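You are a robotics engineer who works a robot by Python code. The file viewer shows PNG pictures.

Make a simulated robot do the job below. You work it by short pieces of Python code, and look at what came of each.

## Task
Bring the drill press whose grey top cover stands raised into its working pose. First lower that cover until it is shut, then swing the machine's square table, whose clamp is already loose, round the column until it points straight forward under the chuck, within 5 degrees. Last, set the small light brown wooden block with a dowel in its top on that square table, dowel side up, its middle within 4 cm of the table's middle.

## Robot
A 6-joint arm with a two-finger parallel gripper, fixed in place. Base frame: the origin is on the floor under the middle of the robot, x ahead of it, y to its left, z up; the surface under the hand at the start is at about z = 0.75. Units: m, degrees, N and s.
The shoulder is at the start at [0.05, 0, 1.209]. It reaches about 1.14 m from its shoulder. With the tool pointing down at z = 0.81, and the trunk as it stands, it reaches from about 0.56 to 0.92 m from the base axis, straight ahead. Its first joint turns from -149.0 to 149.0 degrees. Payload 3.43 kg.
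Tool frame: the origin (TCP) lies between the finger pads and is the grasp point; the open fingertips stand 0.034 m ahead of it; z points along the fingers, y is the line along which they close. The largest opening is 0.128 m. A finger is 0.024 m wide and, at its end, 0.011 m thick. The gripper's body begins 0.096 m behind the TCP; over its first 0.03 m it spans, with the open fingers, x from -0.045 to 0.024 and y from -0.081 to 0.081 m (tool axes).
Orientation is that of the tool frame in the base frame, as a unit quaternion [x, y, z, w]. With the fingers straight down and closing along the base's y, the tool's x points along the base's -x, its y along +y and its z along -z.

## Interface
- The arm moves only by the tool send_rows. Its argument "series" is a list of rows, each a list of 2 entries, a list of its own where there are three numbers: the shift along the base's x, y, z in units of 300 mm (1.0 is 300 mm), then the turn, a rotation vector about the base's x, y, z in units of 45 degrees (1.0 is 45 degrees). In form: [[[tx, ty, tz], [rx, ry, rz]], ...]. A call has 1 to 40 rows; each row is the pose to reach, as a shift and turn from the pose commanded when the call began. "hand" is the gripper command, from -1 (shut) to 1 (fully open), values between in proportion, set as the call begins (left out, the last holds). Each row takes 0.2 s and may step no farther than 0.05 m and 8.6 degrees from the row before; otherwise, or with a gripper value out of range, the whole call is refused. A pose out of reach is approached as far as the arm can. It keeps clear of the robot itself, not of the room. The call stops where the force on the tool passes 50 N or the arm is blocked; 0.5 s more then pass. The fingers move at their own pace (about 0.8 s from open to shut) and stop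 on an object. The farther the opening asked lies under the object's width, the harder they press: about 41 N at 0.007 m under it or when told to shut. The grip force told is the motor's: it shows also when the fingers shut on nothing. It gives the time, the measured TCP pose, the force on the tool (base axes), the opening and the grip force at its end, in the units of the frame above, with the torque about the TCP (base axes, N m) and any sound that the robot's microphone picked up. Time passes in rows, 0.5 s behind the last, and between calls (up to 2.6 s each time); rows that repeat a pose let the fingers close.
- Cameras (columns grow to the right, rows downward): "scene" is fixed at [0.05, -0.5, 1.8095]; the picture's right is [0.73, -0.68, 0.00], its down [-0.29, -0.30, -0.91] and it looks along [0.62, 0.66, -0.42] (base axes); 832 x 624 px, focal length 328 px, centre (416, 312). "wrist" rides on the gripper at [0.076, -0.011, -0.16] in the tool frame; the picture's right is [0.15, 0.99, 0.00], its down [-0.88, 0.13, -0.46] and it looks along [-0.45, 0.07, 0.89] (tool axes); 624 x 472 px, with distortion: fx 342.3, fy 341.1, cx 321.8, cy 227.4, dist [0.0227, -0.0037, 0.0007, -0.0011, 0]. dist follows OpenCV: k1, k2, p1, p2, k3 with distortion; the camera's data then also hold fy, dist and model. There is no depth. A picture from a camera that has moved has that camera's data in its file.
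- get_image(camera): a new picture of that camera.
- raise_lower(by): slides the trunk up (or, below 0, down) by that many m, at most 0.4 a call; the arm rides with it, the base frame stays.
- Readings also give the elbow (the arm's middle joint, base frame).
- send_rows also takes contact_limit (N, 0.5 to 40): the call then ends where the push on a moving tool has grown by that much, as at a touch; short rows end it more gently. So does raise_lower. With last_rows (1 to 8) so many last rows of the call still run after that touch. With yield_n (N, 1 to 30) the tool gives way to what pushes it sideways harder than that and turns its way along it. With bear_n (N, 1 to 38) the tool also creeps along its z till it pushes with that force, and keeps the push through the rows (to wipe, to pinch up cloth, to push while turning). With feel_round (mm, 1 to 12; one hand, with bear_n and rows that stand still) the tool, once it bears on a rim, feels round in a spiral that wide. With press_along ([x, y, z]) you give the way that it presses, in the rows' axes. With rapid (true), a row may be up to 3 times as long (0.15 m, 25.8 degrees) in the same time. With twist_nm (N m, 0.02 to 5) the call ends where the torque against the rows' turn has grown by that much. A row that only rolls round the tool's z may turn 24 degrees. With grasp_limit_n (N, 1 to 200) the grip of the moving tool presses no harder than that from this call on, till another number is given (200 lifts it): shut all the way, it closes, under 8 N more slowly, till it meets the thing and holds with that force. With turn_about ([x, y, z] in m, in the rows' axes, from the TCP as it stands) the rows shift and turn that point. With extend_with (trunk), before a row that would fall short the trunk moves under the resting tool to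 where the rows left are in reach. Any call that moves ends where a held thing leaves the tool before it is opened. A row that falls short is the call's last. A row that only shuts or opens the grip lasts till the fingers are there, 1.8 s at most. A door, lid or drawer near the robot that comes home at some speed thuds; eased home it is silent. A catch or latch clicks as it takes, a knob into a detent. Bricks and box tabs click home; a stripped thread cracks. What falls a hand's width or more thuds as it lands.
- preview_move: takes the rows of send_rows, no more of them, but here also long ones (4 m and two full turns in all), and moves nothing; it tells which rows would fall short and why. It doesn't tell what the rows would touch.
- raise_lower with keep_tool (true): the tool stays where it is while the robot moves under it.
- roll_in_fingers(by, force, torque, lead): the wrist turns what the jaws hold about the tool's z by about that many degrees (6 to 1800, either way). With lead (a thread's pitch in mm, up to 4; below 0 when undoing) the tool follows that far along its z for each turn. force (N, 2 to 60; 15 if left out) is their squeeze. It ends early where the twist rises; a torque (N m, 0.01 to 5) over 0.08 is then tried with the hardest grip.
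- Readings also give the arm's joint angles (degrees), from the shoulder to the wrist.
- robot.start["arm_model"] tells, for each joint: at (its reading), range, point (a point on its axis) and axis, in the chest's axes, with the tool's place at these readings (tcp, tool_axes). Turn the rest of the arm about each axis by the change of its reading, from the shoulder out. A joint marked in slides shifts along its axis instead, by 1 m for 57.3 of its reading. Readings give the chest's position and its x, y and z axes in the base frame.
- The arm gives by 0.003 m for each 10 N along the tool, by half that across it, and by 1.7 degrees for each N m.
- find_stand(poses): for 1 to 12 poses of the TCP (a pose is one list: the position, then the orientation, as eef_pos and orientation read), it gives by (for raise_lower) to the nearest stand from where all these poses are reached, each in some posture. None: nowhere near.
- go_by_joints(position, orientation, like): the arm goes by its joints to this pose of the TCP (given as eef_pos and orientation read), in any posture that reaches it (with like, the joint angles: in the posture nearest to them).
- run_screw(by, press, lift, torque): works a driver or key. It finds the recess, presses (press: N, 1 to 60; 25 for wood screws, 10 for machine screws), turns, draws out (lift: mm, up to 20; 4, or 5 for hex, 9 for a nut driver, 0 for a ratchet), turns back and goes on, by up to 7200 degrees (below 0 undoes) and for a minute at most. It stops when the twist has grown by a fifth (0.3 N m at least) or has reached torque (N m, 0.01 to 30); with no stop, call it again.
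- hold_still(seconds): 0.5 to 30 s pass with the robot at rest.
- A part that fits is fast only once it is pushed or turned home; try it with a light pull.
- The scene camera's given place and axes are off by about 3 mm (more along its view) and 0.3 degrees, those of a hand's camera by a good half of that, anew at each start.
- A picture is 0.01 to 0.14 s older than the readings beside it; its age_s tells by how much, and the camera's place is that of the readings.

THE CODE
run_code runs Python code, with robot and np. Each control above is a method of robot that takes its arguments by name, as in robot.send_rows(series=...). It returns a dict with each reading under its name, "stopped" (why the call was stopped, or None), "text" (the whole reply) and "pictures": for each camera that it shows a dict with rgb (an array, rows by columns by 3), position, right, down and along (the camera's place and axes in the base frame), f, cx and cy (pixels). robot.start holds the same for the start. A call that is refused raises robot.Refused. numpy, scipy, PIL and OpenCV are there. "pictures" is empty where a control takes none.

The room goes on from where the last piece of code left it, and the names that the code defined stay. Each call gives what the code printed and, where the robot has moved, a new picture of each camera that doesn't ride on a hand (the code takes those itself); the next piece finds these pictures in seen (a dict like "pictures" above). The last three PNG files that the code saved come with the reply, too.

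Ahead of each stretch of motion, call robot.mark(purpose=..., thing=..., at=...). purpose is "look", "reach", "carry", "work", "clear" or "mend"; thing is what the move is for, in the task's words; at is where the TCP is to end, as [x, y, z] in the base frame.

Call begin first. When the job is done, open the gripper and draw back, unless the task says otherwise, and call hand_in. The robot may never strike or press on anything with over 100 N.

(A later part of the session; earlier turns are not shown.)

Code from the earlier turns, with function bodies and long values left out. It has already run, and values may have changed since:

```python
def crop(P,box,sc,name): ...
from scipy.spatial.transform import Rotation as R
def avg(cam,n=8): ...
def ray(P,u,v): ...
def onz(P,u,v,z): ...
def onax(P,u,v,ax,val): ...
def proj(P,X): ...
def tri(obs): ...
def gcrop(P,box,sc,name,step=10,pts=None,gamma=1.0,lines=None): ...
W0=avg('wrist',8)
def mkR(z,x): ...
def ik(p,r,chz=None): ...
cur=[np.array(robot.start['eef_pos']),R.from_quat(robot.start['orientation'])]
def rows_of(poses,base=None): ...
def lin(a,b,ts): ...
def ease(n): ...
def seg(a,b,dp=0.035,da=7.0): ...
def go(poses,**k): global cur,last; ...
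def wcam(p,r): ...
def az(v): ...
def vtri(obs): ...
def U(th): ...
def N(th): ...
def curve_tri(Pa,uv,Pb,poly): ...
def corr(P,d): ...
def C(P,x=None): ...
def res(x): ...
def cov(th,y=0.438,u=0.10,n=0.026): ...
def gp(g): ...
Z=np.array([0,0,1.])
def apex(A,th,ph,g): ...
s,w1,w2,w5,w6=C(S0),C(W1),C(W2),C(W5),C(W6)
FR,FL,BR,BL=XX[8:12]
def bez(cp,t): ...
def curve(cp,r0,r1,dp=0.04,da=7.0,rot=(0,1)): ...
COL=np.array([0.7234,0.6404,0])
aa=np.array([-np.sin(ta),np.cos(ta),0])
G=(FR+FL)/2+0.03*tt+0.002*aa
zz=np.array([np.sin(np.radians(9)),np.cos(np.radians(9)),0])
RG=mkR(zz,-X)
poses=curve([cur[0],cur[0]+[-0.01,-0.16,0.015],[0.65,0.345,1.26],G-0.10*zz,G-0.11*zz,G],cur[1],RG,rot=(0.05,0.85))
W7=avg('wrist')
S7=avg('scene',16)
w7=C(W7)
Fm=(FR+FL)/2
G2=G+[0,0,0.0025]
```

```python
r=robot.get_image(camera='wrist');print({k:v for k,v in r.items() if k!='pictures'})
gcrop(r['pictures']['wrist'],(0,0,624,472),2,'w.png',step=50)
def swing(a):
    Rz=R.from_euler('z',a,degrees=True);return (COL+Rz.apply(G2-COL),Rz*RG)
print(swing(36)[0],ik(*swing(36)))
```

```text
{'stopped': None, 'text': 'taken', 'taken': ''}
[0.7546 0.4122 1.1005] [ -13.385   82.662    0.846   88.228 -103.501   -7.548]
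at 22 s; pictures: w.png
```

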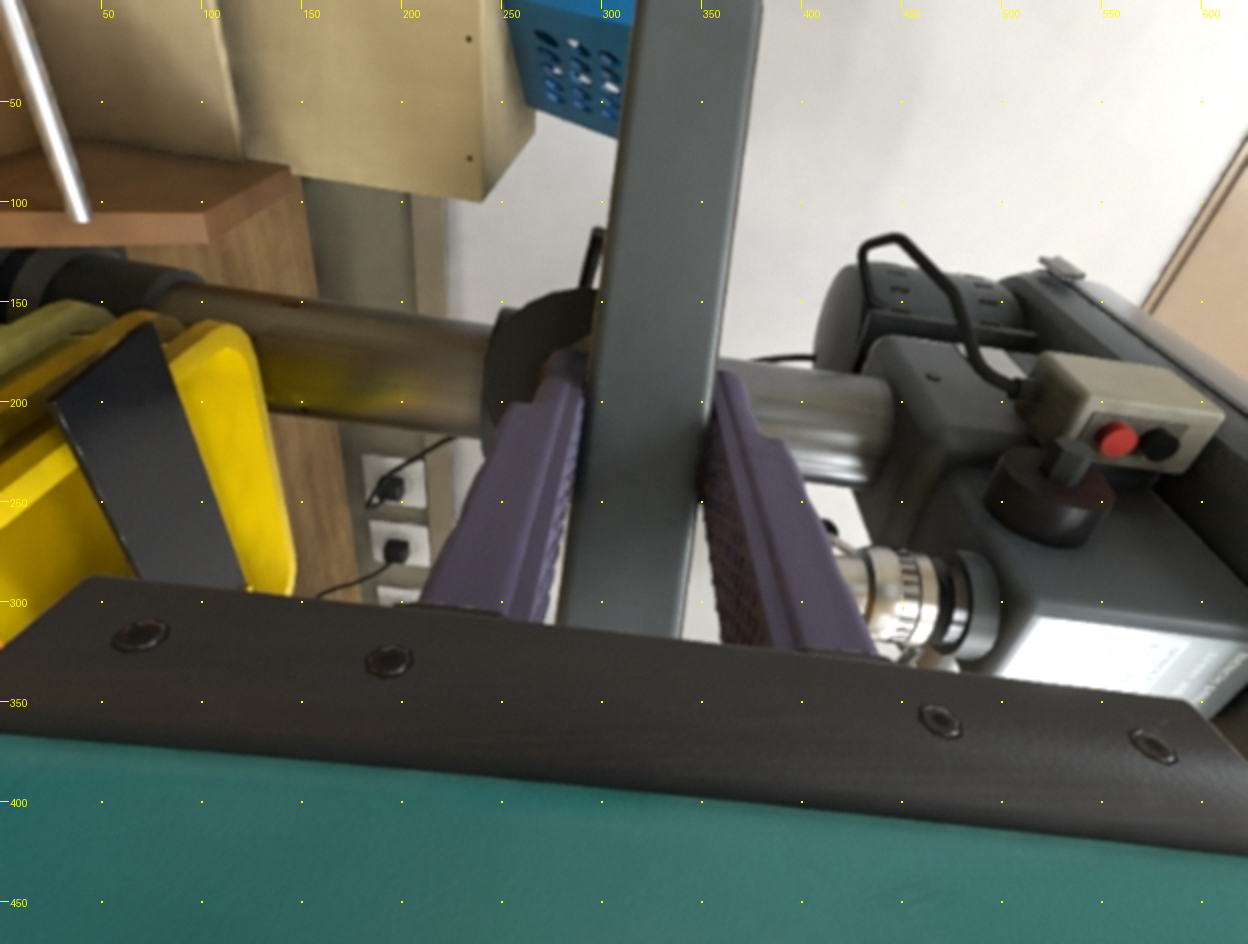

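```python
poses=[swing(36.0*e) for e in ease(14)]
robot.mark(purpose='work',thing="drill press's square table",at=list(map(float,poses[-1][0])))
go(poses)
W8=avg('wrist'); S8=avg('scene',16)
gcrop(W8,(0,0,624,472),2,'w.png',step=50)
Rz=R.from_euler('z',36,degrees=True)
sq=np.array([COL+Rz.apply(c-COL) for c in (FR,FL,BL,BR)]);print(sq,sq.mean(0))
gcrop(S8,(315,300,425,390),10,'a.png',gamma=0.8,pts=proj(s,sq))
```

```text
time: 25.6
eef_pos: [0.7525, 0.4133, 1.0994]
orientation: [-0.168, 0.686, 0.688, -0.168]
ft_force: [-4.2, -0.5, -0.6]
wrist_torque: [0.01, 0.05, 0.44]
finger_gap: 0.0328
grip_force: 20.7
joint angles: [-13.4, 82.5, 0.0, 18.7, 88.2, -103.9, -7.7]
elbow: [0.7666, 0.1684, 1.1129]
joints allow a turn about the tool's z of: [10.0, -160.0]
trunk travel left (down, up): [-0.684, 0.026]
chest position: [0.0001, -0.001, 1.2085]
chest axes: [[1.0, 0.0, 0.0003], [0.0, 1.0, -0.0001], [-0.0003, 0.0001, 1.0]]
[[0.8153 0.4092 1.1162]
 [0.6339 0.4113 1.113 ]
 [0.6313 0.5949 1.1125]
 [0.8103 0.5949 1.1115]] [0.7227 0.5026 1.1133]
at 26 s; pictures: scene, w.png, a.png
```

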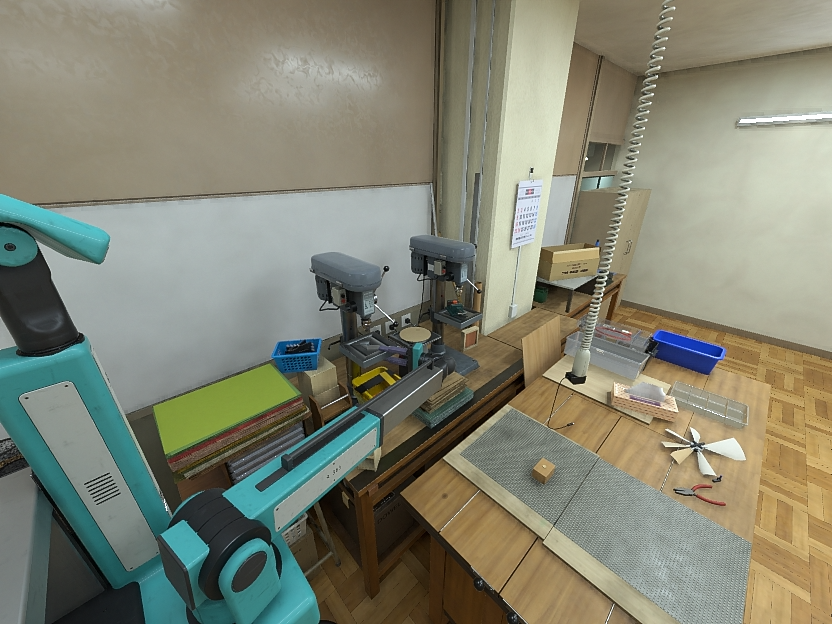

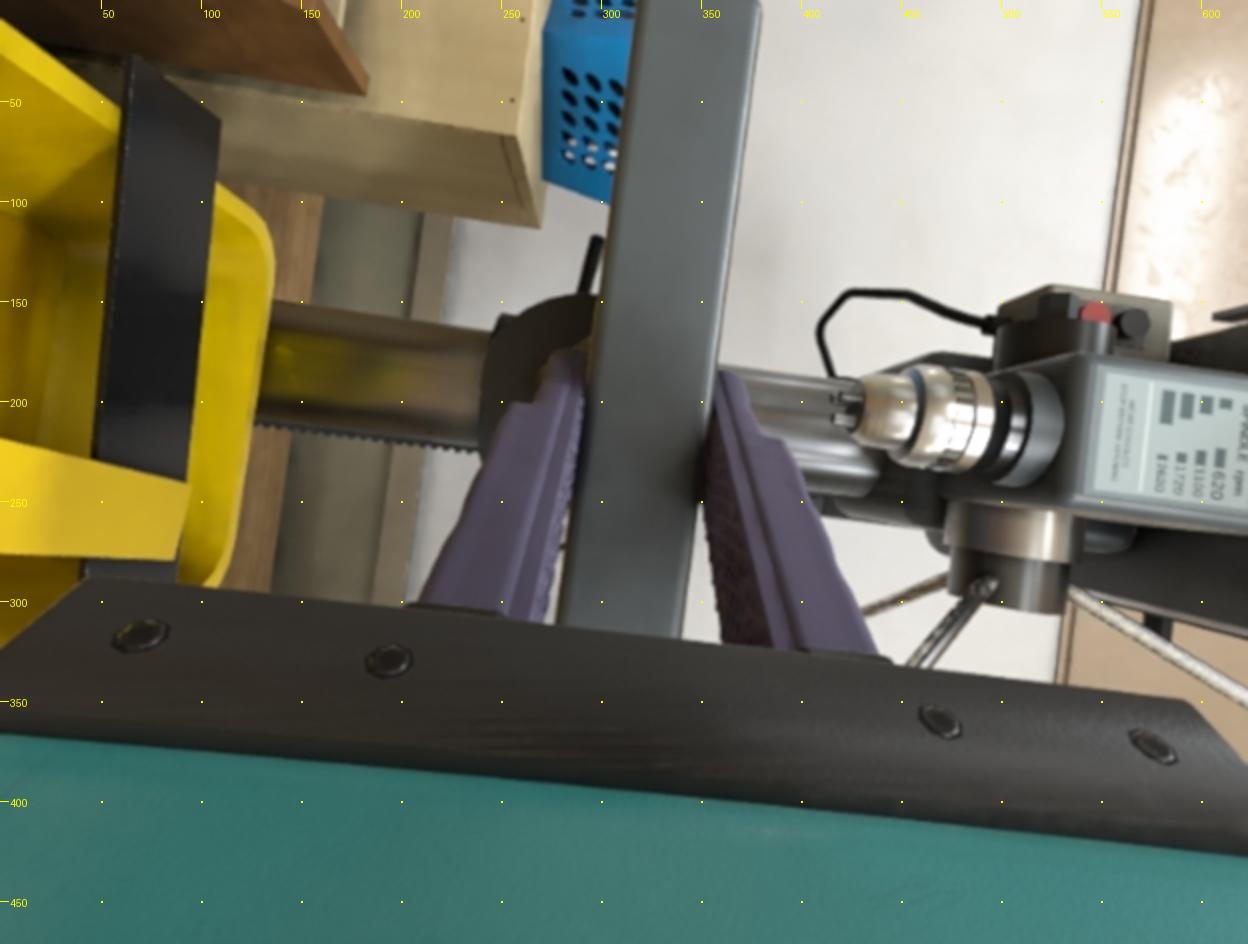

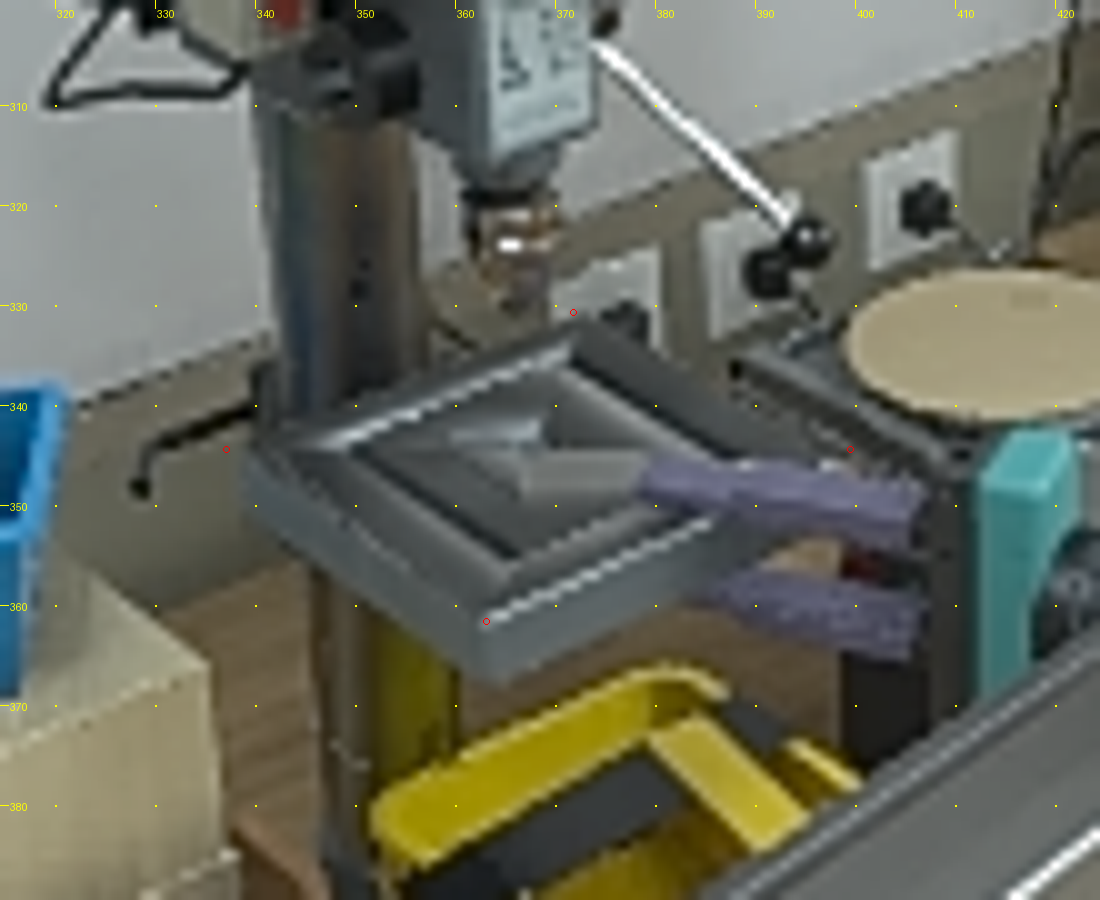

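```python
w8=C(W8)
cc=vtri([(s,340.7,320,-1),(s,356.3,320,1),(w1,393.5,100,1),(w1,428.5,120,-1),(w1,421,160,-1),(w7,380,179.5,-1),(w7,370,235,1),(w7,180,153,-1),(w7,170,209,1),(w8,180,155.5,-1),(w8,180,215,1),(w8,390,185,-1),(w8,410,244.5,1)]);print(cc)
ck=vtri([(s,360.7,323,-1),(s,370.6,323,1),(w1,370.5,147,1),(w1,401.5,150,-1),(w8,470,181.5,-1),(w8,468,234.5,1)]);print(ck)
print('machine fwd',az(ck[0][:2]-cc[0][:2])+90)
print('chuck tip',tri([(w1,391,115),(w7,398,292),(w8,415.5,203)]))
tc=np.array([onz(s,*uv,1.115) for uv in [(363,361.7),(338.3,344.3),(372.5,330.7),(385,351.7)]]);print(tc)
print('table edges',az(tc[3]-tc[0]),az(tc[2]-tc[1]),az(tc[1]-tc[0])-90,'mid',(tc[0]+tc[2])/2,az((tc[0]+tc[2])/2-COL)+90)
bc=np.array([onz(s,*uv,0.798) for uv in [(545.3,476.5),(532.7,468.3),(542.8,457.3),(555,465.5)]]);print(bc,bc.mean(0),az(bc[3]-bc[0]),az(bc[2]-bc[1]),az(bc[1]-bc[0])-90,az(bc[2]-bc[3])-90)
def Raz(a,ph):
    a=np.radians(a);f=np.radians(ph);return mkR([np.cos(a)*np.cos(f),np.sin(a)*np.cos(f),-np.sin(f)],-Z)
RB=Raz(-2,38);zb=RB.as_matrix()[:,2]
GB=np.r_[bc.mean(0)[:2]+[-0.011,0],0.788];PB=GB-0.085*zb
zc=cur[1].as_matrix()[:,2]
poses=curve([cur[0],cur[0]+[0.015,-0.13,0],[0.82,-0.15,1.02],PB],cur[1],RB,dp=0.045,da=8,rot=(0.06,1))
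for q in poses: print(q[0],ik(*q))
print(robot.preview_move(series=rows_of(poses))['text'])
```

```text
(array([0.7243, 0.6417, 0.0331]), array([-0.0002,  0.    , -0.002 ,  0.0009, -0.0006, -0.0005,  0.0003,
        0.0013, -0.0003, -0.0002,  0.0011, -0.0007,  0.0009]))
(array([0.7217, 0.5064, 0.0204]), array([ 0.0005, -0.0009,  0.    ,  0.0004, -0.0009,  0.0008]))
machine fwd -1.0820790637842777
chuck tip (array([0.7234, 0.5048, 1.18  ]), [array([0.2, 0.6]), array([-0.8,  0.6]), array([-0.1, -0.2])])
[[0.6316 0.409  1.115 ]
 [0.6332 0.5884 1.115 ]
 [0.809  0.5876 1.115 ]
 [0.7374 0.4078 1.115 ]]
table edges -0.6522125777729226 -0.27353220702969483 -0.4971830547349896 mid [0.7203 0.4983 1.115 ] -1.2469060859470318
[[ 0.9372 -0.2222  0.798 ]
 [ 0.9364 -0.1746  0.798 ]
 [ 1.0085 -0.1763  0.798 ]
 [ 1.0063 -0.2246  0.798 ]] [ 0.9721 -0.1994  0.798 ] -1.951715063806417 -1.3422369899450155 0.9451593951450548 -2.599137593155646
[0.7556 0.4039 1.1004] [ -12.814   82.647    0.845   88.147 -104.067   -7.582]
[0.7572 0.3896 1.0998] [ -11.834   82.597    0.843   88.    -105.037   -7.667]
[0.7596 0.3694 1.0985] [ -10.438   82.503    0.842   87.73  -106.375   -7.841]
[0.7628 0.3433 1.0959] [  -8.519   82.879    0.834   85.601 -106.619   -8.551]
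[0.7667 0.3113 1.0918] [  -6.15    83.438    0.824   82.524 -106.467   -9.685]
[0.7713 0.276  1.0864] [  -3.536   84.173    0.812   78.62  -105.711  -11.242]
[0.7761 0.2409 1.08  ] [  -0.985   84.994    0.799   74.337 -104.32   -13.054]
[0.7811 0.206  1.0728] [   1.458   85.853    0.785   69.817 -102.277  -15.047]
[0.7863 0.1713 1.0647] [  3.755  86.689   0.771  65.19  -99.564 -17.147]
[0.7918 0.1368 1.0558] [  5.872  87.434   0.756  60.575 -96.174 -19.276]
[0.7975 0.1026 1.046 ] [  7.786  88.012   0.74   56.073 -92.109 -21.369]
[0.8036 0.0688 1.0352] [  9.484  88.347   0.725  51.767 -87.386 -23.371]
[0.81   0.0354 1.0234] [ 10.962  88.364   0.71   47.72  -82.041 -25.242]
[0.8168 0.0025 1.0104] [ 12.229  88.002   0.696  43.983 -76.126 -26.957]
[ 0.8241 -0.0298  0.9961] [ 13.303  87.215   0.684  40.594 -69.72  -28.508]
[ 0.832  -0.0611  0.9803] [ 14.206  85.984   0.675  37.586 -62.929 -29.897]
[ 0.8404 -0.0913  0.9626] [ 14.963  84.321   0.669  34.991 -55.886 -31.14 ]
[ 0.8497 -0.12    0.9428] [ 15.588  82.267   0.668  32.835 -48.751 -32.262]
[ 0.8598 -0.1463  0.9204] [ 16.076  79.893   0.672  31.143 -41.7   -33.288]
[ 0.8698 -0.1671  0.8977] [ 16.369  77.554   0.68   30.027 -35.577 -34.141]
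[ 0.8786 -0.1814  0.8773] [ 16.464  75.558   0.69   29.386 -30.837 -34.768]
[ 0.8858 -0.1901  0.8604] [ 16.423  73.992   0.699  29.029 -27.378 -35.179]
[ 0.8911 -0.1949  0.8478] [ 16.32   72.888   0.706  28.828 -25.065 -35.407]
[ 0.8942 -0.1971  0.8403] [ 16.231  72.25    0.711  28.723 -23.771 -35.509]
would fall short: row 1, 2, 3, 4, 5, 6, 7, 8, 9, 10, 11, 12, 13, 14, 15 (row 1: the arm would meet the robot's body; short by 0.008 m and 0.0 degrees; another posture of the arm reaches the last pose; with extend_with the robot looks for a place from which the rows are in reach)
at 26 s; pictures: scene
```

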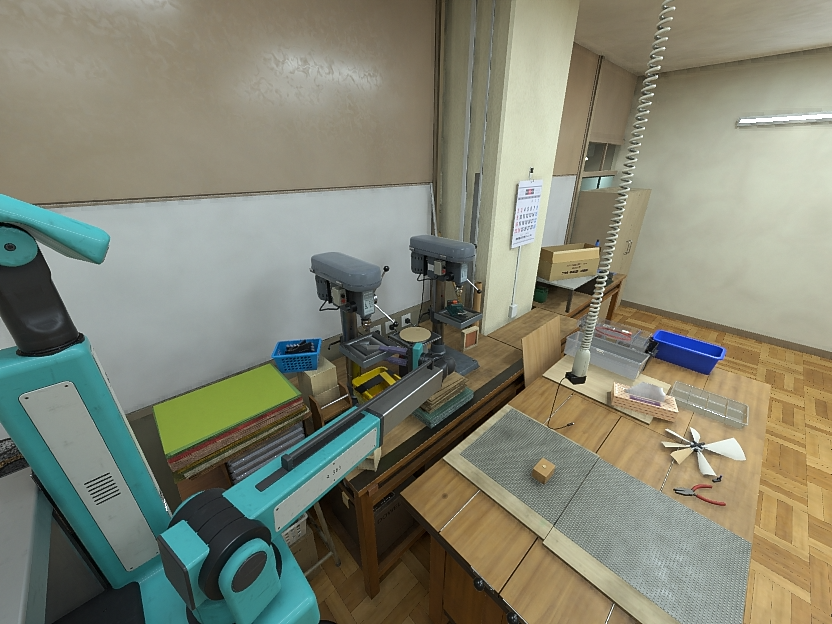

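```python
def curve2(cp,rf,dp=0.045,da=8.0):
    ts=np.linspace(0,1,400);Pp=np.array([bez(cp,t) for t in ts]);L=np.r_[0,np.cumsum(np.linalg.norm(np.diff(Pp,axis=0),axis=1))];L/=L[-1]
    for n in range(2,60):
        out=[(np.array([np.interp(e,L,Pp[:,k]) for k in range(3)]),rf(e)) for e in ease(n)]
        al=[(Pp[0],rf(0))]+out
        if max(np.linalg.norm(a[0]-b[0]) for a,b in zip(al,al[1:]))<=dp and max(np.degrees((a[1]*b[1].inv()).magnitude()) for a,b in zip(al,al[1:]))<=da: return out
def sm(e,a,b): f=np.clip((e-a)/(b-a),0,1); return 0.5*f+0.5*f*f*(3-2*f)
a0=az(zc);roll0=(Raz(a0,0).inv()*cur[1]).as_rotvec();print(a0,np.degrees(roll0))
RB=Raz(-1.5,38)
rf=lambda e: Raz(a0+(-1.5-a0)*e,38*sm(e,0.1,0.9))*R.from_rotvec(roll0*(1-sm(e,0.1,1)))
poses=curve2([cur[0],cur[0]+[0.02,-0.15,0.005],[0.83,-0.16,1.02],PB],rf)
for q in poses: print(q[0],ik(*q))
print(robot.preview_move(series=rows_of(poses))['text'])
```

```text
117.0 [ 0. -0. 90.]
[0.7557 0.4039 1.1007] [ -12.714   82.616    0.839   88.317 -102.772   -7.572]
[0.7576 0.3895 1.1006] [ -11.561   82.511    0.828   88.464 -101.523   -7.644]
[0.7604 0.3692 1.0998] [ -9.926  82.315   0.813  88.671 -99.754  -7.798]
[0.7639 0.343  1.098 ] [ -7.813  81.996   0.794  88.944 -97.464  -8.072]
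[0.7684 0.3109 1.0947] [ -5.238  81.903   0.771  88.133 -94.471 -10.736]
[0.7734 0.2754 1.0898] [ -2.428  81.865   0.748  86.828 -91.034 -14.343]
[0.7786 0.24   1.084 ] [  0.296  81.882   0.726  85.18  -87.476 -18.377]
[0.784  0.2049 1.0771] [  2.9    81.944   0.707  83.22  -83.789 -22.676]
[0.7895 0.17   1.0694] [  5.349  82.033   0.689  80.97  -79.975 -27.091]
[0.7953 0.1353 1.0606] [  7.612  82.129   0.674  78.443 -76.043 -31.476]
[0.8013 0.101  1.051 ] [  9.665  82.204   0.662  75.648 -72.012 -35.691]
[0.8075 0.067  1.0402] [ 11.489  82.227   0.652  72.589 -67.907 -39.602]
[0.814  0.0334 1.0284] [ 13.077  82.166   0.645  69.272 -63.76  -43.081]
[0.8209 0.0003 1.0153] [ 14.429  81.985   0.641  65.704 -59.604 -46.009]
[ 0.8281 -0.032   1.0008] [ 15.553  81.649   0.64   61.895 -55.466 -48.278]
[ 0.8358 -0.0635  0.9847] [ 16.459  81.125   0.643  57.866 -51.358 -49.788]
[ 0.8441 -0.0937  0.9666] [ 17.151  80.379   0.648  53.635 -47.271 -50.444]
[ 0.8529 -0.1223  0.9463] [ 17.623  79.379   0.657  49.21  -43.162 -50.135]
[ 0.8625 -0.1485  0.9233] [ 17.842  78.091   0.668  44.55  -38.951 -48.7  ]
[ 0.8719 -0.1691  0.8999] [ 17.769  76.649   0.681  40.095 -34.951 -46.268]
[ 0.8801 -0.1828  0.8787] [ 17.522  75.045   0.691  37.327 -30.867 -44.38 ]
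[ 0.8867 -0.191   0.8611] [ 17.103  73.749   0.7    34.369 -27.652 -41.674]
[ 0.8914 -0.1952  0.8481] [ 16.674  72.812   0.707  31.636 -25.384 -38.87 ]
[ 0.8942 -0.1971  0.8403] [ 16.369  72.261   0.711  29.713 -24.077 -36.805]
every row is in reach
at 26 s; pictures: scene
```

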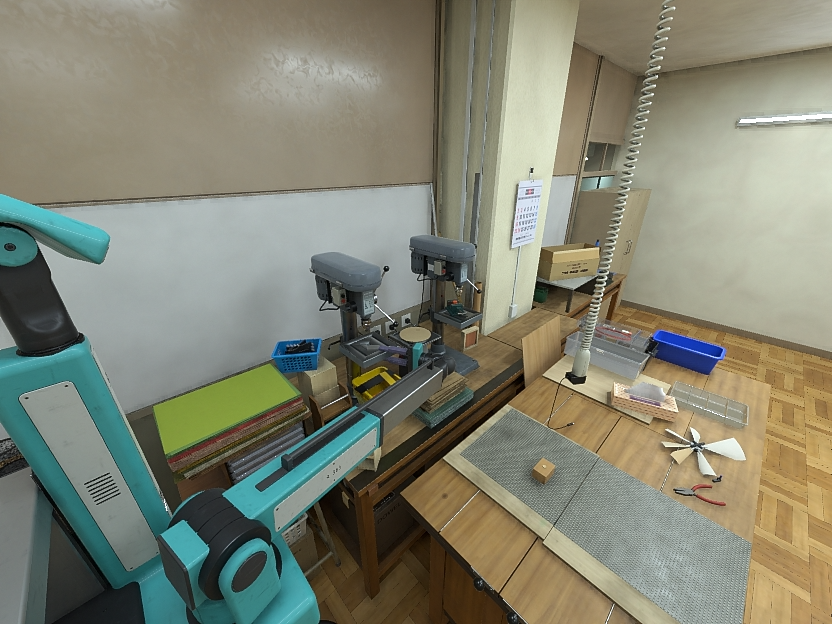

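```python
robot.mark(purpose='clear',thing="drill press's square table",at=list(map(float,cur[0])))
go([(cur[0],cur[1])],hand=gp(0.078),grasp_limit_n=200)
if last['finger_gap']>0.045:
    robot.mark(purpose='reach',thing='small light brown wooden block with a dowel',at=list(map(float,PB)))
    go(poses)
W9=avg('wrist'); S9=avg('scene',16)
gcrop(W9,(0,0,624,472),2,'w.png',step=50)
gcrop(S9,(315,300,425,390),10,'a.png',gamma=0.8,pts=proj(s,sq))
gcrop(W9,(250,90,400,240),7,'b.png',step=10)
```

```text
time: 26.7
eef_pos: [0.7517, 0.4113, 1.0993]
orientation: [-0.161, 0.689, 0.688, -0.161]
ft_force: [-0.8, 0.6, -0.1]
mean force: [-1.4, 0.26, -0.48]
wrist_torque: [-0.02, 0.02, 0.0]
finger_gap: 0.0773
grip_force: 0.0
joint angles: [-13.3, 82.5, 0.0, 18.4, 88.3, -103.0, -7.7]
elbow: [0.7666, 0.1678, 1.1136]
joints allow a turn about the tool's z of: [10.0, -160.0]
trunk travel left (down, up): [-0.684, 0.026]
chest position: [0.0005, -0.0011, 1.2085]
chest axes: [[1.0, 0.0, 0.0], [0.0, 1.0, 0.0], [0.0, 0.0, 1.0]]
time: 31.9
eef_pos: [0.8903, -0.1991, 0.8384]
orientation: [0.012, 0.896, -0.004, 0.443]
ft_force: [1.0, -0.4, -0.3]
wrist_torque: [0.02, 0.01, -0.01]
finger_gap: 0.0773
grip_force: 0.1
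joint angles: [16.7, 71.9, 0.0, 10.9, 31.5, -23.6, -38.6]
elbow: [0.6066, -0.1686, 1.0195]
joints allow a turn about the tool's z of: [210.0, -130.0]
trunk travel left (down, up): [-0.684, 0.026]
chest position: [0.0004, -0.0011, 1.2085]
chest axes: [[1.0, 0.0, 0.0], [0.0, 1.0, 0.0], [0.0, 0.0, 1.0]]
at 32 s; pictures: scene, w.png, a.png, b.png
```

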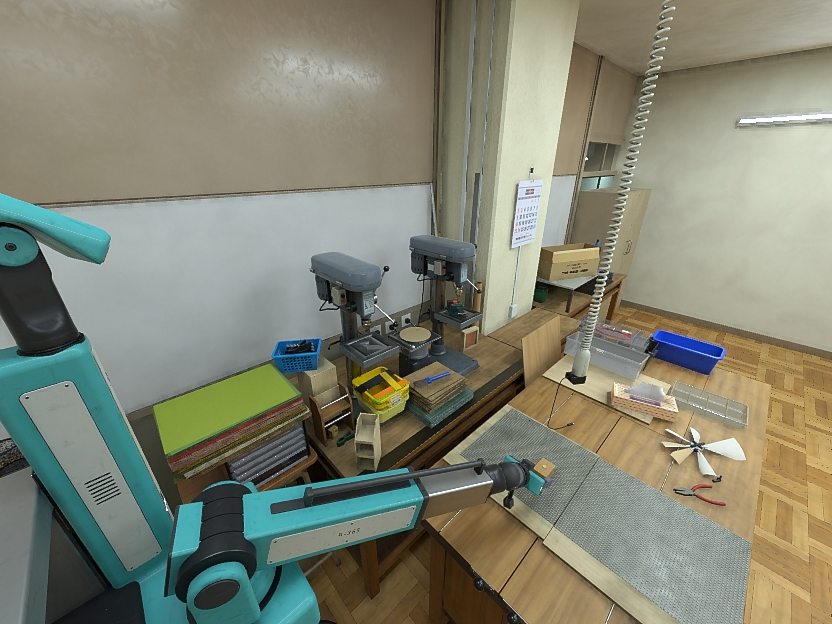

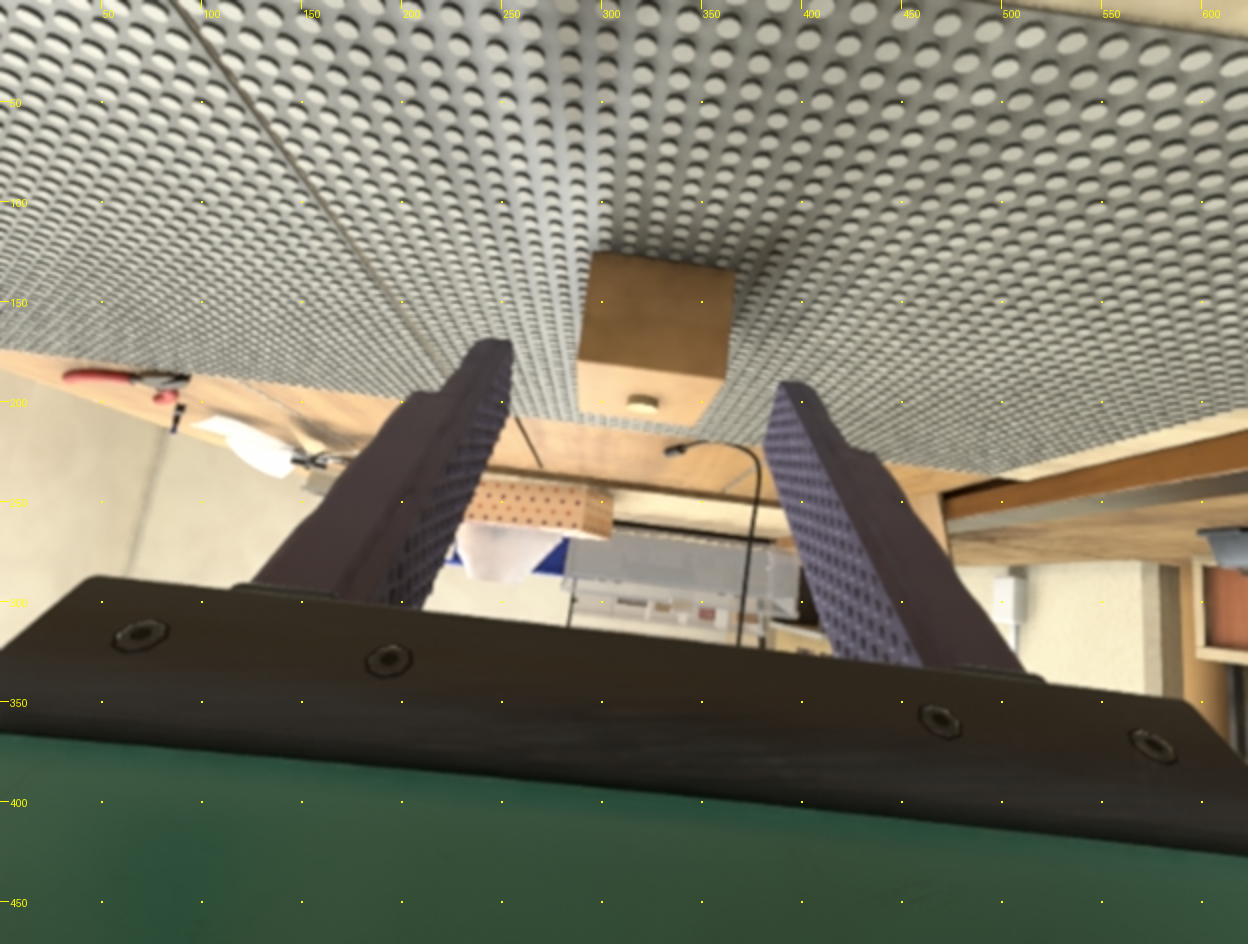

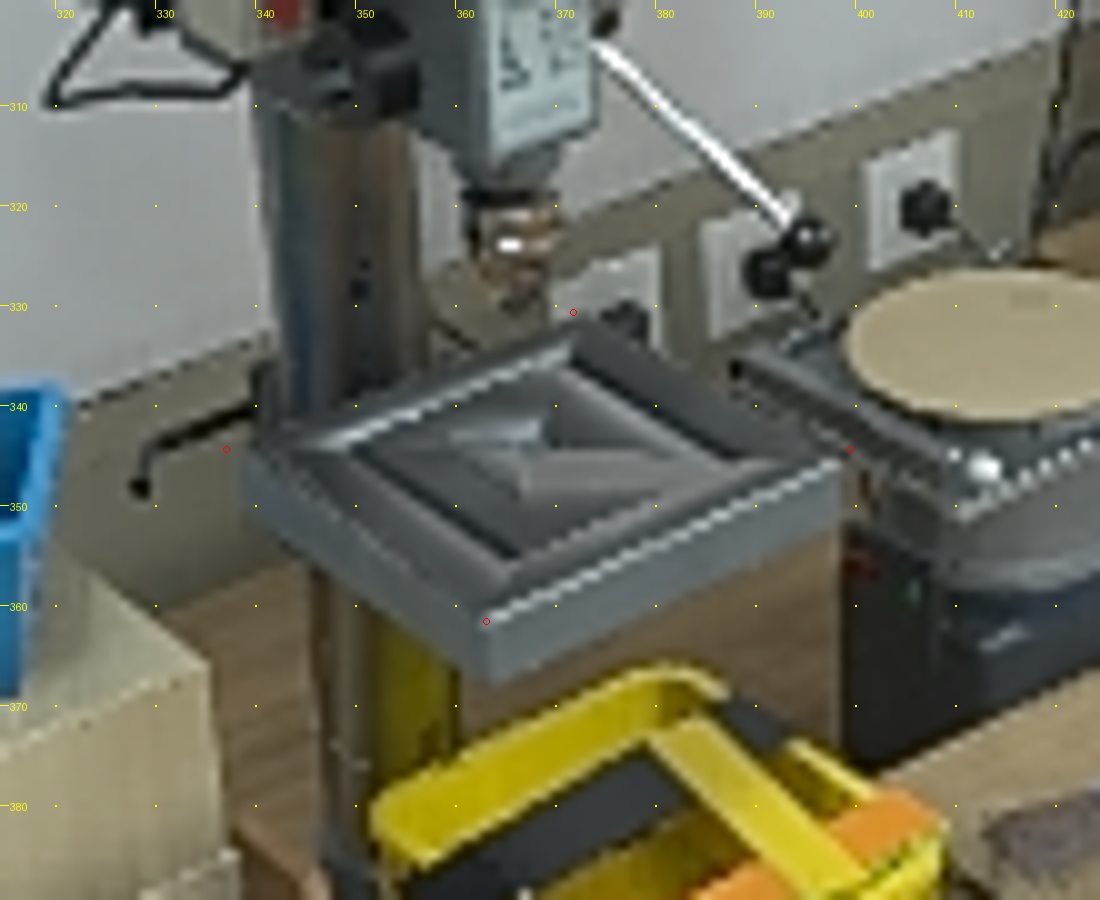

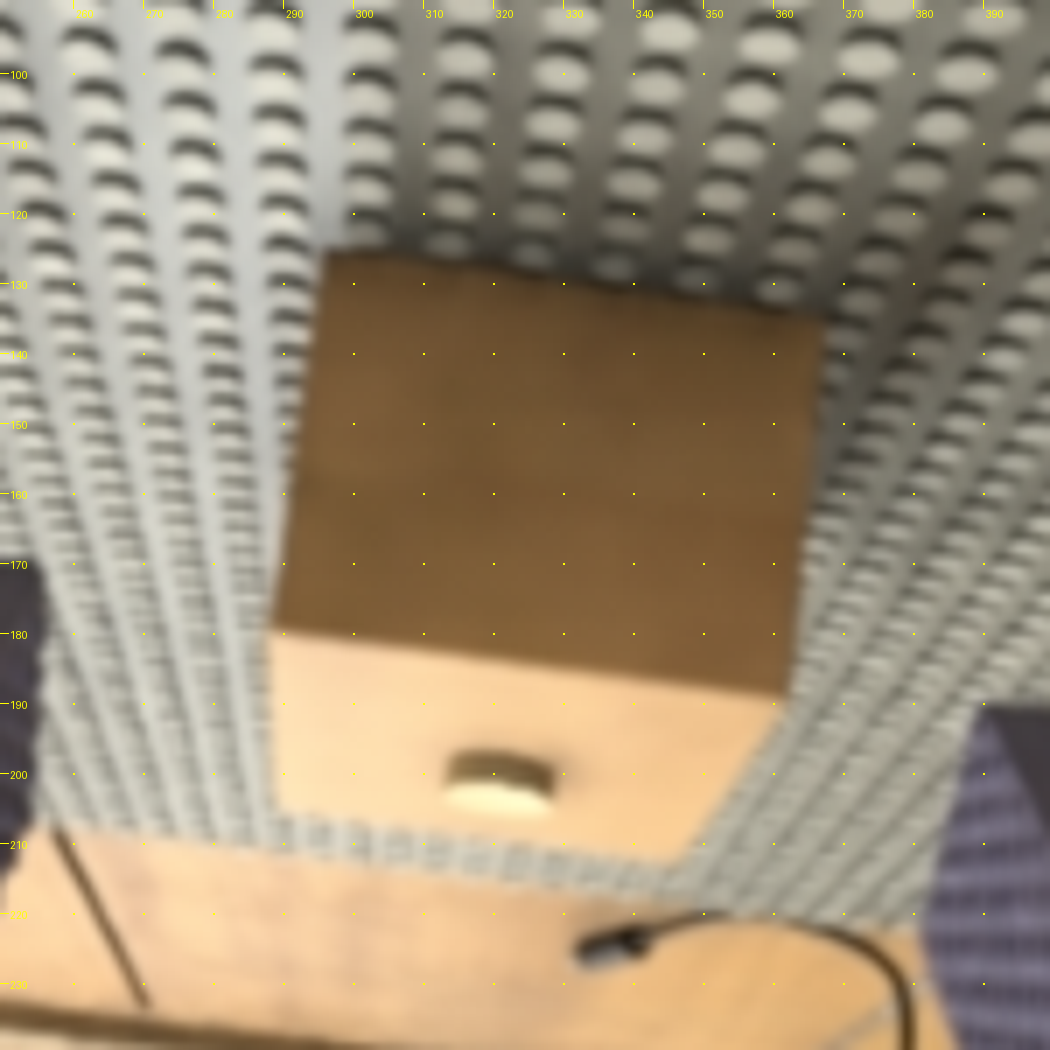

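```python
cur=[np.array(last['eef_pos']),R.from_quat(last['orientation'])]
w9=C(W9);w0=C(W0)
B=[tri([(s,545.3,476.5),(w0,136.5,171),(w9,287.7,179.3)]),tri([(s,532.7,468.3),(w0,173,176.3),(w9,362,189.3)]),tri([(s,542.8,457.3),(w9,346.5,213)]),tri([(s,555,465.5),(w9,289,205.3)]),tri([(w0,149,163.5),(w9,295.7,125.3),(s,543.5,483.7)]),tri([(w0,183,168.5),(w9,367.7,135.3)])]
for b in B: print(b)
Bc=np.mean([b[0] for b in B[:4]],0);print(Bc,'dowel top',onax(w9,320.5,203.7,0,Bc[0]),'cable',tri([(s,547.5,425),(w9,378,230)]))
print(az(B[3][0]-B[0][0]),az(B[2][0]-B[1][0]),az(B[1][0]-B[0][0])-90,az(cur[1].as_matrix()[:,2]))
print(w9['position'])
gcrop(S9,(480,440,580,520),10,'a.png',gamma=0.7,pts=proj(s,w9['position']))
```

```text
(array([ 0.9348, -0.2225,  0.8022]), [array([-0.1, -0.4]), array([-0.7, -0.2]), array([ 0.2, -1.5])])
(array([ 0.9354, -0.1734,  0.8015]), [array([-0.3, -0.7]), array([-1. , -0.3]), array([-0.6, -2.6])])
(array([ 1.0034, -0.1758,  0.8039]), [array([-0.5, -0.5]), array([-2.4, -0.9])])
(array([ 1.0015, -0.2246,  0.8039]), [array([-0.3, -0.4]), array([-1.6, -0.9])])
(array([ 0.9357, -0.222 ,  0.7635]), [array([-0.5, -0. ]), array([ 0.4, -1. ]), array([-0. , -0.2])])
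(array([ 0.9363, -0.1719,  0.7637]), [array([-0.4,  0.2]), array([ 0.7, -0.3])])
[ 0.9688 -0.1991  0.8029] dowel top [ 0.9688 -0.198   0.8081] cable (array([ 1.2036, -0.1017,  0.776 ]), [array([0.1, 0. ]), array([0.2, 0.1])])
-1.8504077985905114 -2.011269096698912 -0.7088696426652774 -1.2846376378757647
[ 0.7181 -0.2066  0.8727]
at 32 s; pictures: a.png
```

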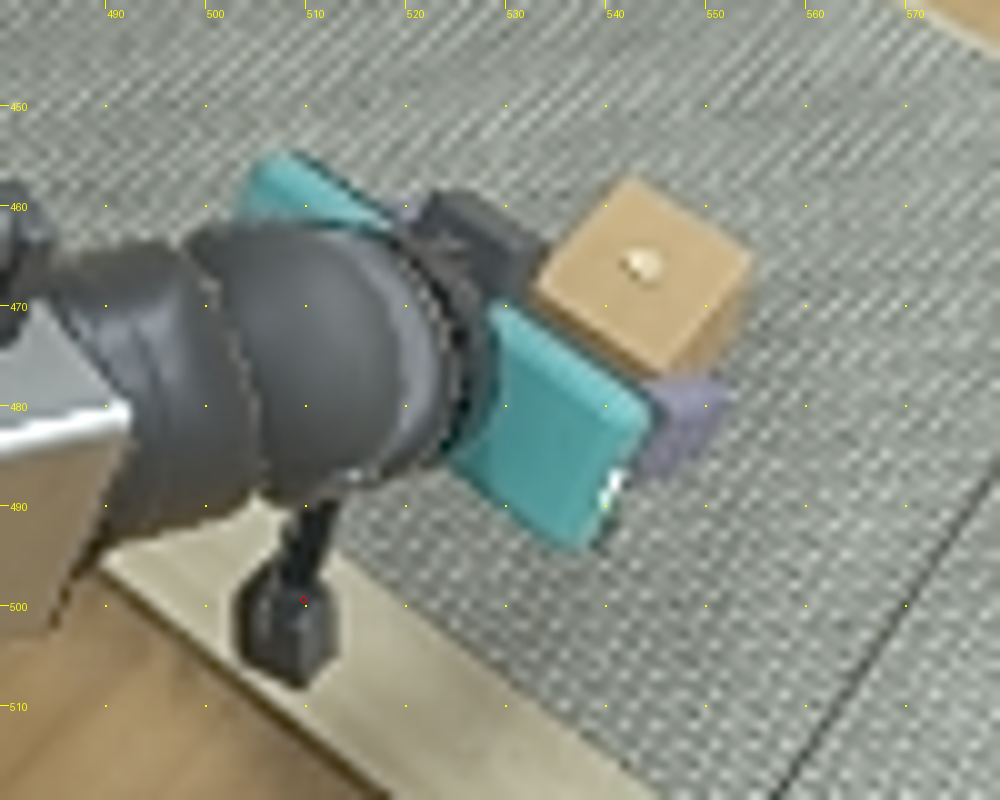

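```python
GB=np.array([0.958,-0.1985,0.797])
robot.mark(purpose='reach',thing='small light brown wooden block with a dowel',at=list(map(float,GB)))
go(seg(cur,(GB,RB),dp=0.02))
W10=avg('wrist')
if not last['stopped'] and np.linalg.norm(last['ft_force'])<4:
    go([(cur[0],cur[1])],hand=-1)
W11=avg('wrist')
gcrop(W10,(0,0,624,472),2,'a.png',step=50)
gcrop(W11,(220,130,420,300),5,'w.png',step=10)
```

```text
time: 33.3
eef_pos: [0.9605, -0.1969, 0.7964]
orientation: [0.01, 0.898, -0.008, 0.439]
ft_force: [0.8, -0.4, 0.4]
wrist_torque: [0.03, 0.02, -0.03]
finger_gap: 0.0773
grip_force: 0.1
joint angles: [14.9, 70.6, 0.0, 15.2, 28.9, -21.8, -35.6]
elbow: [0.674, -0.1685, 0.9829]
joints allow a turn about the tool's z of: [210.0, -130.0]
trunk travel left (down, up): [-0.684, 0.026]
chest position: [0.0004, -0.0011, 1.2085]
chest axes: [[1.0, 0.0, 0.0], [0.0, 1.0, 0.0], [0.0, 0.0, 1.0]]
time: 34.7
eef_pos: [0.9602, -0.1967, 0.7965]
orientation: [0.01, 0.898, -0.007, 0.439]
ft_force: [0.7, 0.8, 0.2]
mean force: [0.03, -0.1, 0.09]
wrist_torque: [0.0, 0.03, 0.0]
finger_gap: 0.0494
grip_force: 41.2
joint angles: [14.9, 70.6, 0.0, 15.2, 29.0, -21.7, -35.7]
elbow: [0.6732, -0.1649, 0.9825]
joints allow a turn about the tool's z of: [210.0, -130.0]
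trunk travel left (down, up): [-0.684, 0.026]
chest position: [0.0004, -0.0011, 1.2085]
chest axes: [[1.0, 0.0, 0.0001], [0.0, 1.0, 0.0], [-0.0001, 0.0, 1.0]]
at 35 s; pictures: scene, a.png, w.png
```

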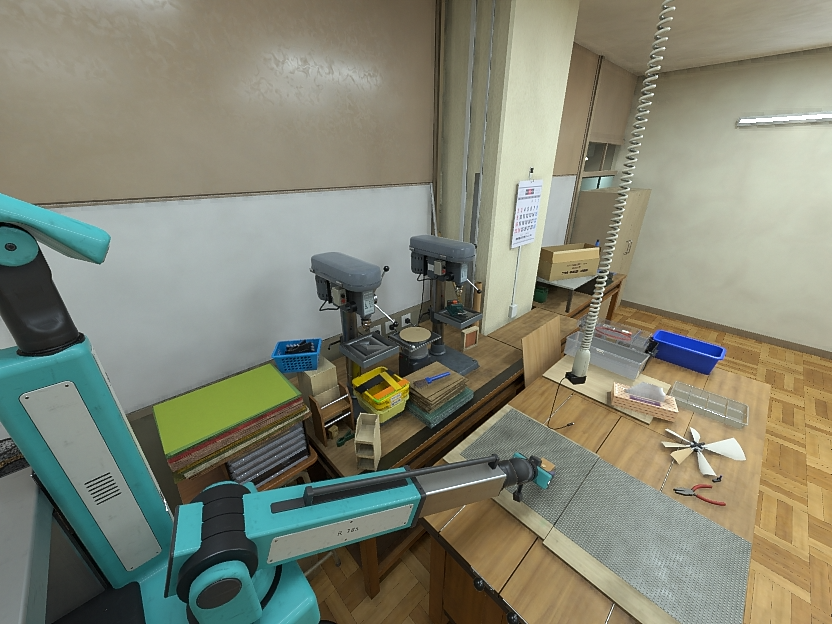

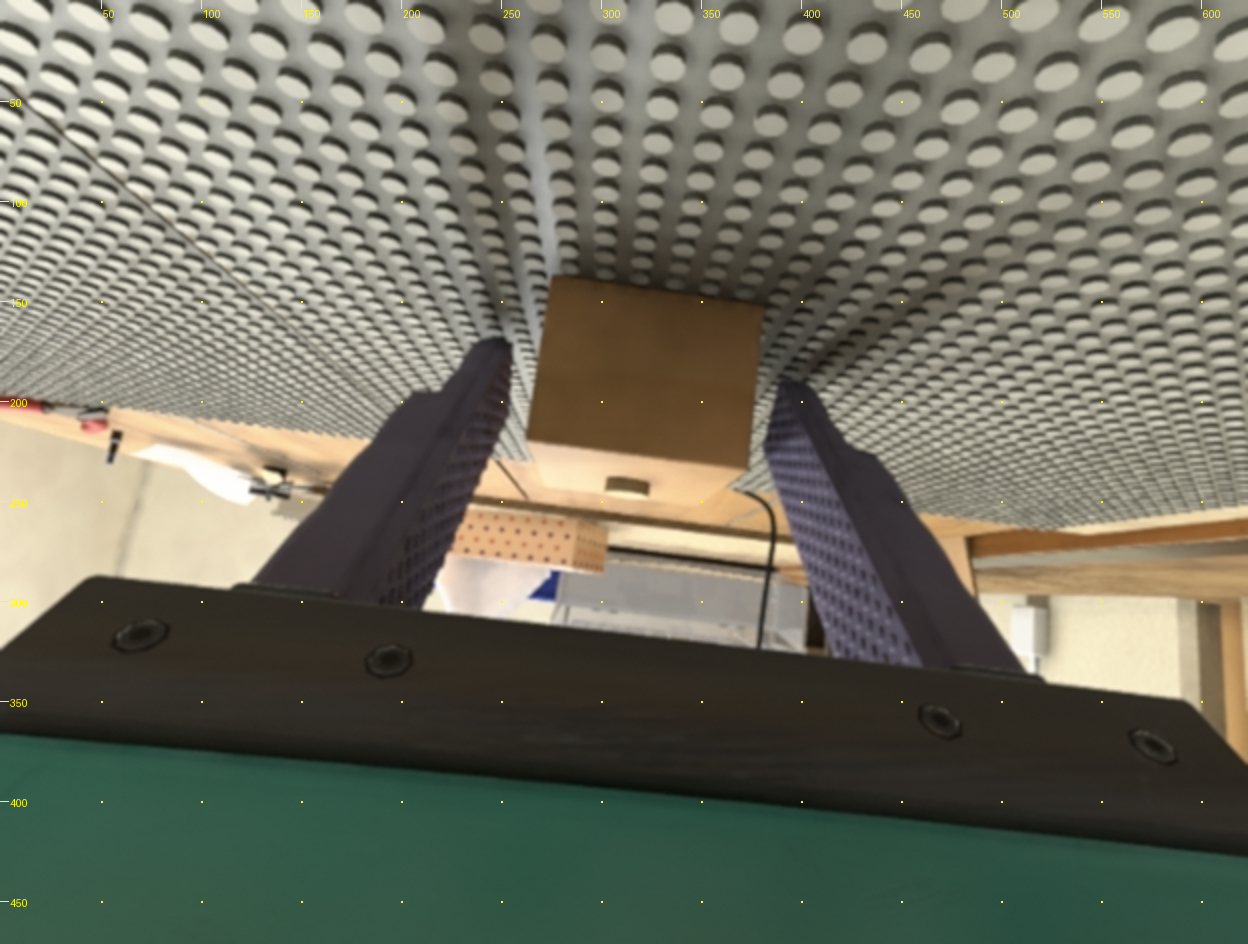

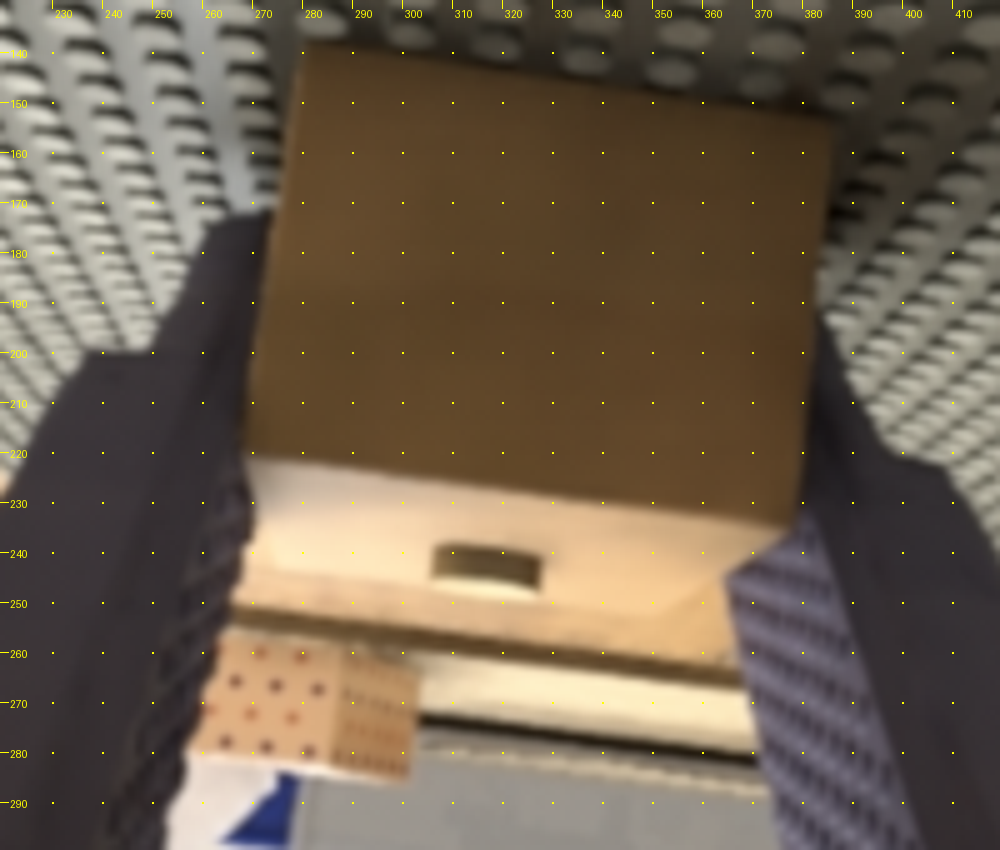

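```python
pG=np.array(last['eef_pos']);rG=R.from_quat(last['orientation'])
w11=C(W11)
for x in (0.935,0.94):
    c=np.array([onax(w11,*uv,0,x) for uv in [(268,220.5),(378,234.5),(280,137.5),(387,152.5)]]);print(c,c[1,1]-c[0,1],c[3,1]-c[2,1])
TM=np.array([onz(s,*uv,1.115) for uv in [(363,361.9),(338.3,344.3),(372.5,330.7),(399,345.3)]]);print(TM,TM.mean(0))
PP=np.array([0.7215,0.425,1.167]);RP=Raz(89.3,38)
rf=lambda e: Raz(-1.5+90.8*sm(e,0.03,0.93),38)
poses=curve2([cur[0],cur[0]+[-0.02,0,0.2],[0.80,0.05,1.20],[0.72,0.22,1.21],PP],rf)
for q in poses: print(q[0],ik(*q))
print(robot.preview_move(series=rows_of(poses))['text'])
```

```text
[[ 0.935  -0.219   0.8041]
 [ 0.935  -0.1697  0.804 ]
 [ 0.935  -0.2193  0.7646]
 [ 0.935  -0.169   0.7645]] 0.04924022873754938 0.05028688539783138
[[ 0.94   -0.2196  0.8032]
 [ 0.94   -0.1687  0.803 ]
 [ 0.94   -0.2199  0.7623]
 [ 0.94   -0.1679  0.7622]] 0.05089320854160906 0.05197500115405024
[[0.6308 0.4078 1.115 ]
 [0.6332 0.5884 1.115 ]
 [0.809  0.5876 1.115 ]
 [0.8108 0.4072 1.115 ]] [0.721  0.4977 1.115 ]
[ 0.9569 -0.1983  0.8071] [ 15.084  71.294   0.779  28.741 -22.638 -35.309]
[ 0.9545 -0.1968  0.8244] [ 15.052  72.444   0.771  27.604 -23.687 -34.099]
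[ 0.9501 -0.1927  0.8483] [ 15.241  74.077   0.761  28.705 -25.941 -35.883]
[ 0.9431 -0.1842  0.8784] [ 15.372  76.157   0.747  30.276 -28.988 -38.405]
[ 0.9328 -0.1698  0.9135] [ 15.391  78.652   0.73   32.319 -32.938 -41.697]
[ 0.9198 -0.1498  0.95  ] [ 15.254  81.353   0.712  34.603 -37.604 -45.436]
[ 0.9056 -0.1265  0.984 ] [ 14.957  83.977   0.696  36.795 -42.531 -49.103]
[ 0.8905 -0.1003  1.0155] [ 14.482  86.511   0.683  38.832 -47.654 -52.584]
[ 0.8747 -0.0719  1.0446] [ 13.797  88.937   0.672  40.689 -52.873 -55.811]
[ 0.8585 -0.0413  1.0712] [ 12.862  91.225   0.664  42.362 -58.071 -58.746]
[ 0.842  -0.0089  1.0954] [ 11.638  93.346   0.658  43.857 -63.118 -61.374]
[0.8256 0.0252 1.1171] [ 10.089  95.267   0.654  45.184 -67.885 -63.69 ]
[0.8092 0.0609 1.1361] [  8.192  96.955   0.653  46.347 -72.249 -65.703]
[0.7933 0.0982 1.1523] [  5.938  98.38    0.654  47.349 -76.1   -67.426]
[0.7781 0.1369 1.1654] [  3.338  99.511   0.656  48.186 -79.344 -68.878]
[0.7639 0.177  1.1753] [  0.425 100.32    0.66   48.856 -81.91  -70.082]
[0.7511 0.2183 1.1817] [ -2.745 100.788   0.666  49.356 -83.749 -71.063]
[0.7402 0.2604 1.1846] [ -6.093 100.907   0.674  49.688 -84.838 -71.84 ]
[0.7316 0.3032 1.184 ] [ -9.524 100.694   0.684  49.859 -85.183 -72.413]
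[0.726  0.3419 1.1808] [-12.603 100.25    0.696  49.881 -84.874 -72.734]
[0.7231 0.3735 1.1765] [-15.094  99.764   0.704  49.697 -83.86  -72.512]
[0.7218 0.3979 1.1724] [-17.046  99.357   0.709  49.257 -82.132 -71.564]
[0.7215 0.415  1.1691] [-18.387  99.031   0.714  48.951 -80.918 -70.937]
[0.7215 0.425  1.167 ] [-19.153  98.829   0.716  48.774 -80.215 -70.586]
every row is in reach
at 35 s; pictures: scene
```

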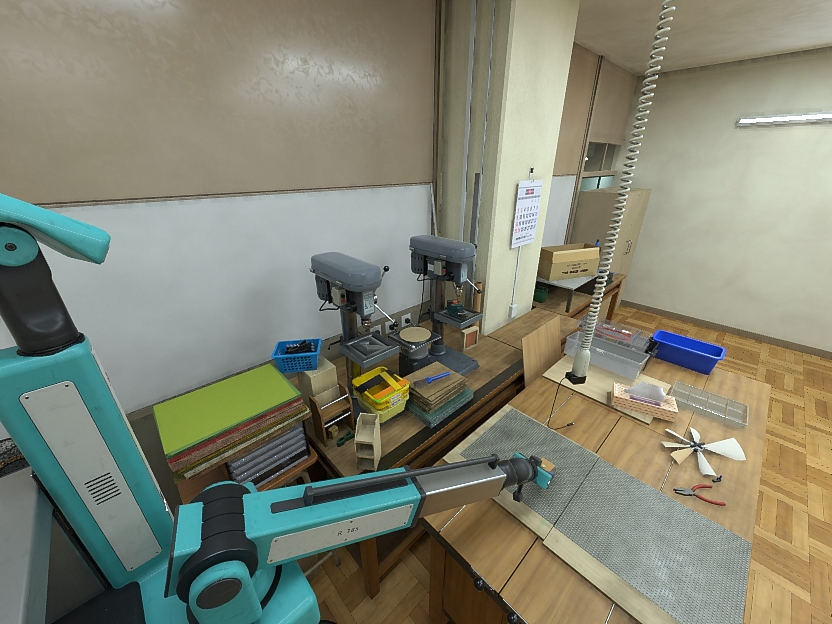

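```python
cur=[pG.copy(),rG]
poses=curve2([cur[0],cur[0]+[-0.02,0,0.2],[0.80,0.05,1.20],[0.72,0.22,1.21],PP],rf)
robot.mark(purpose='carry',thing='small light brown wooden block with a dowel',at=list(map(float,PP)))
go(poses)
W12=avg('wrist'); S12=avg('scene',16)
gcrop(W12,(0,0,624,472),2,'w.png',step=50,pts=proj(C(W12),np.vstack([TM,TM.mean(0),[0.7225,0.505,1.18]])))
gcrop(S12,(315,280,445,390),8,'a.png',gamma=0.8)
```

```text
time: 39.9
eef_pos: [0.7227, 0.425, 1.1666]
orientation: [-0.631, 0.641, 0.308, 0.311]
ft_force: [0.0, 0.6, -0.2]
wrist_torque: [0.0, 0.01, -0.01]
finger_gap: 0.0494
grip_force: 41.1
joint angles: [-19.1, 98.7, 0.0, 11.3, 48.6, -80.1, -70.5]
elbow: [0.6256, 0.1978, 1.3015]
joints allow a turn about the tool's z of: [240.0, -100.0]
trunk travel left (down, up): [-0.684, 0.026]
chest position: [0.0005, -0.001, 1.2085]
chest axes: [[1.0, 0.0, 0.0], [0.0, 1.0, -0.0001], [0.0, 0.0001, 1.0]]
at 40 s; pictures: scene, w.png, a.png
```

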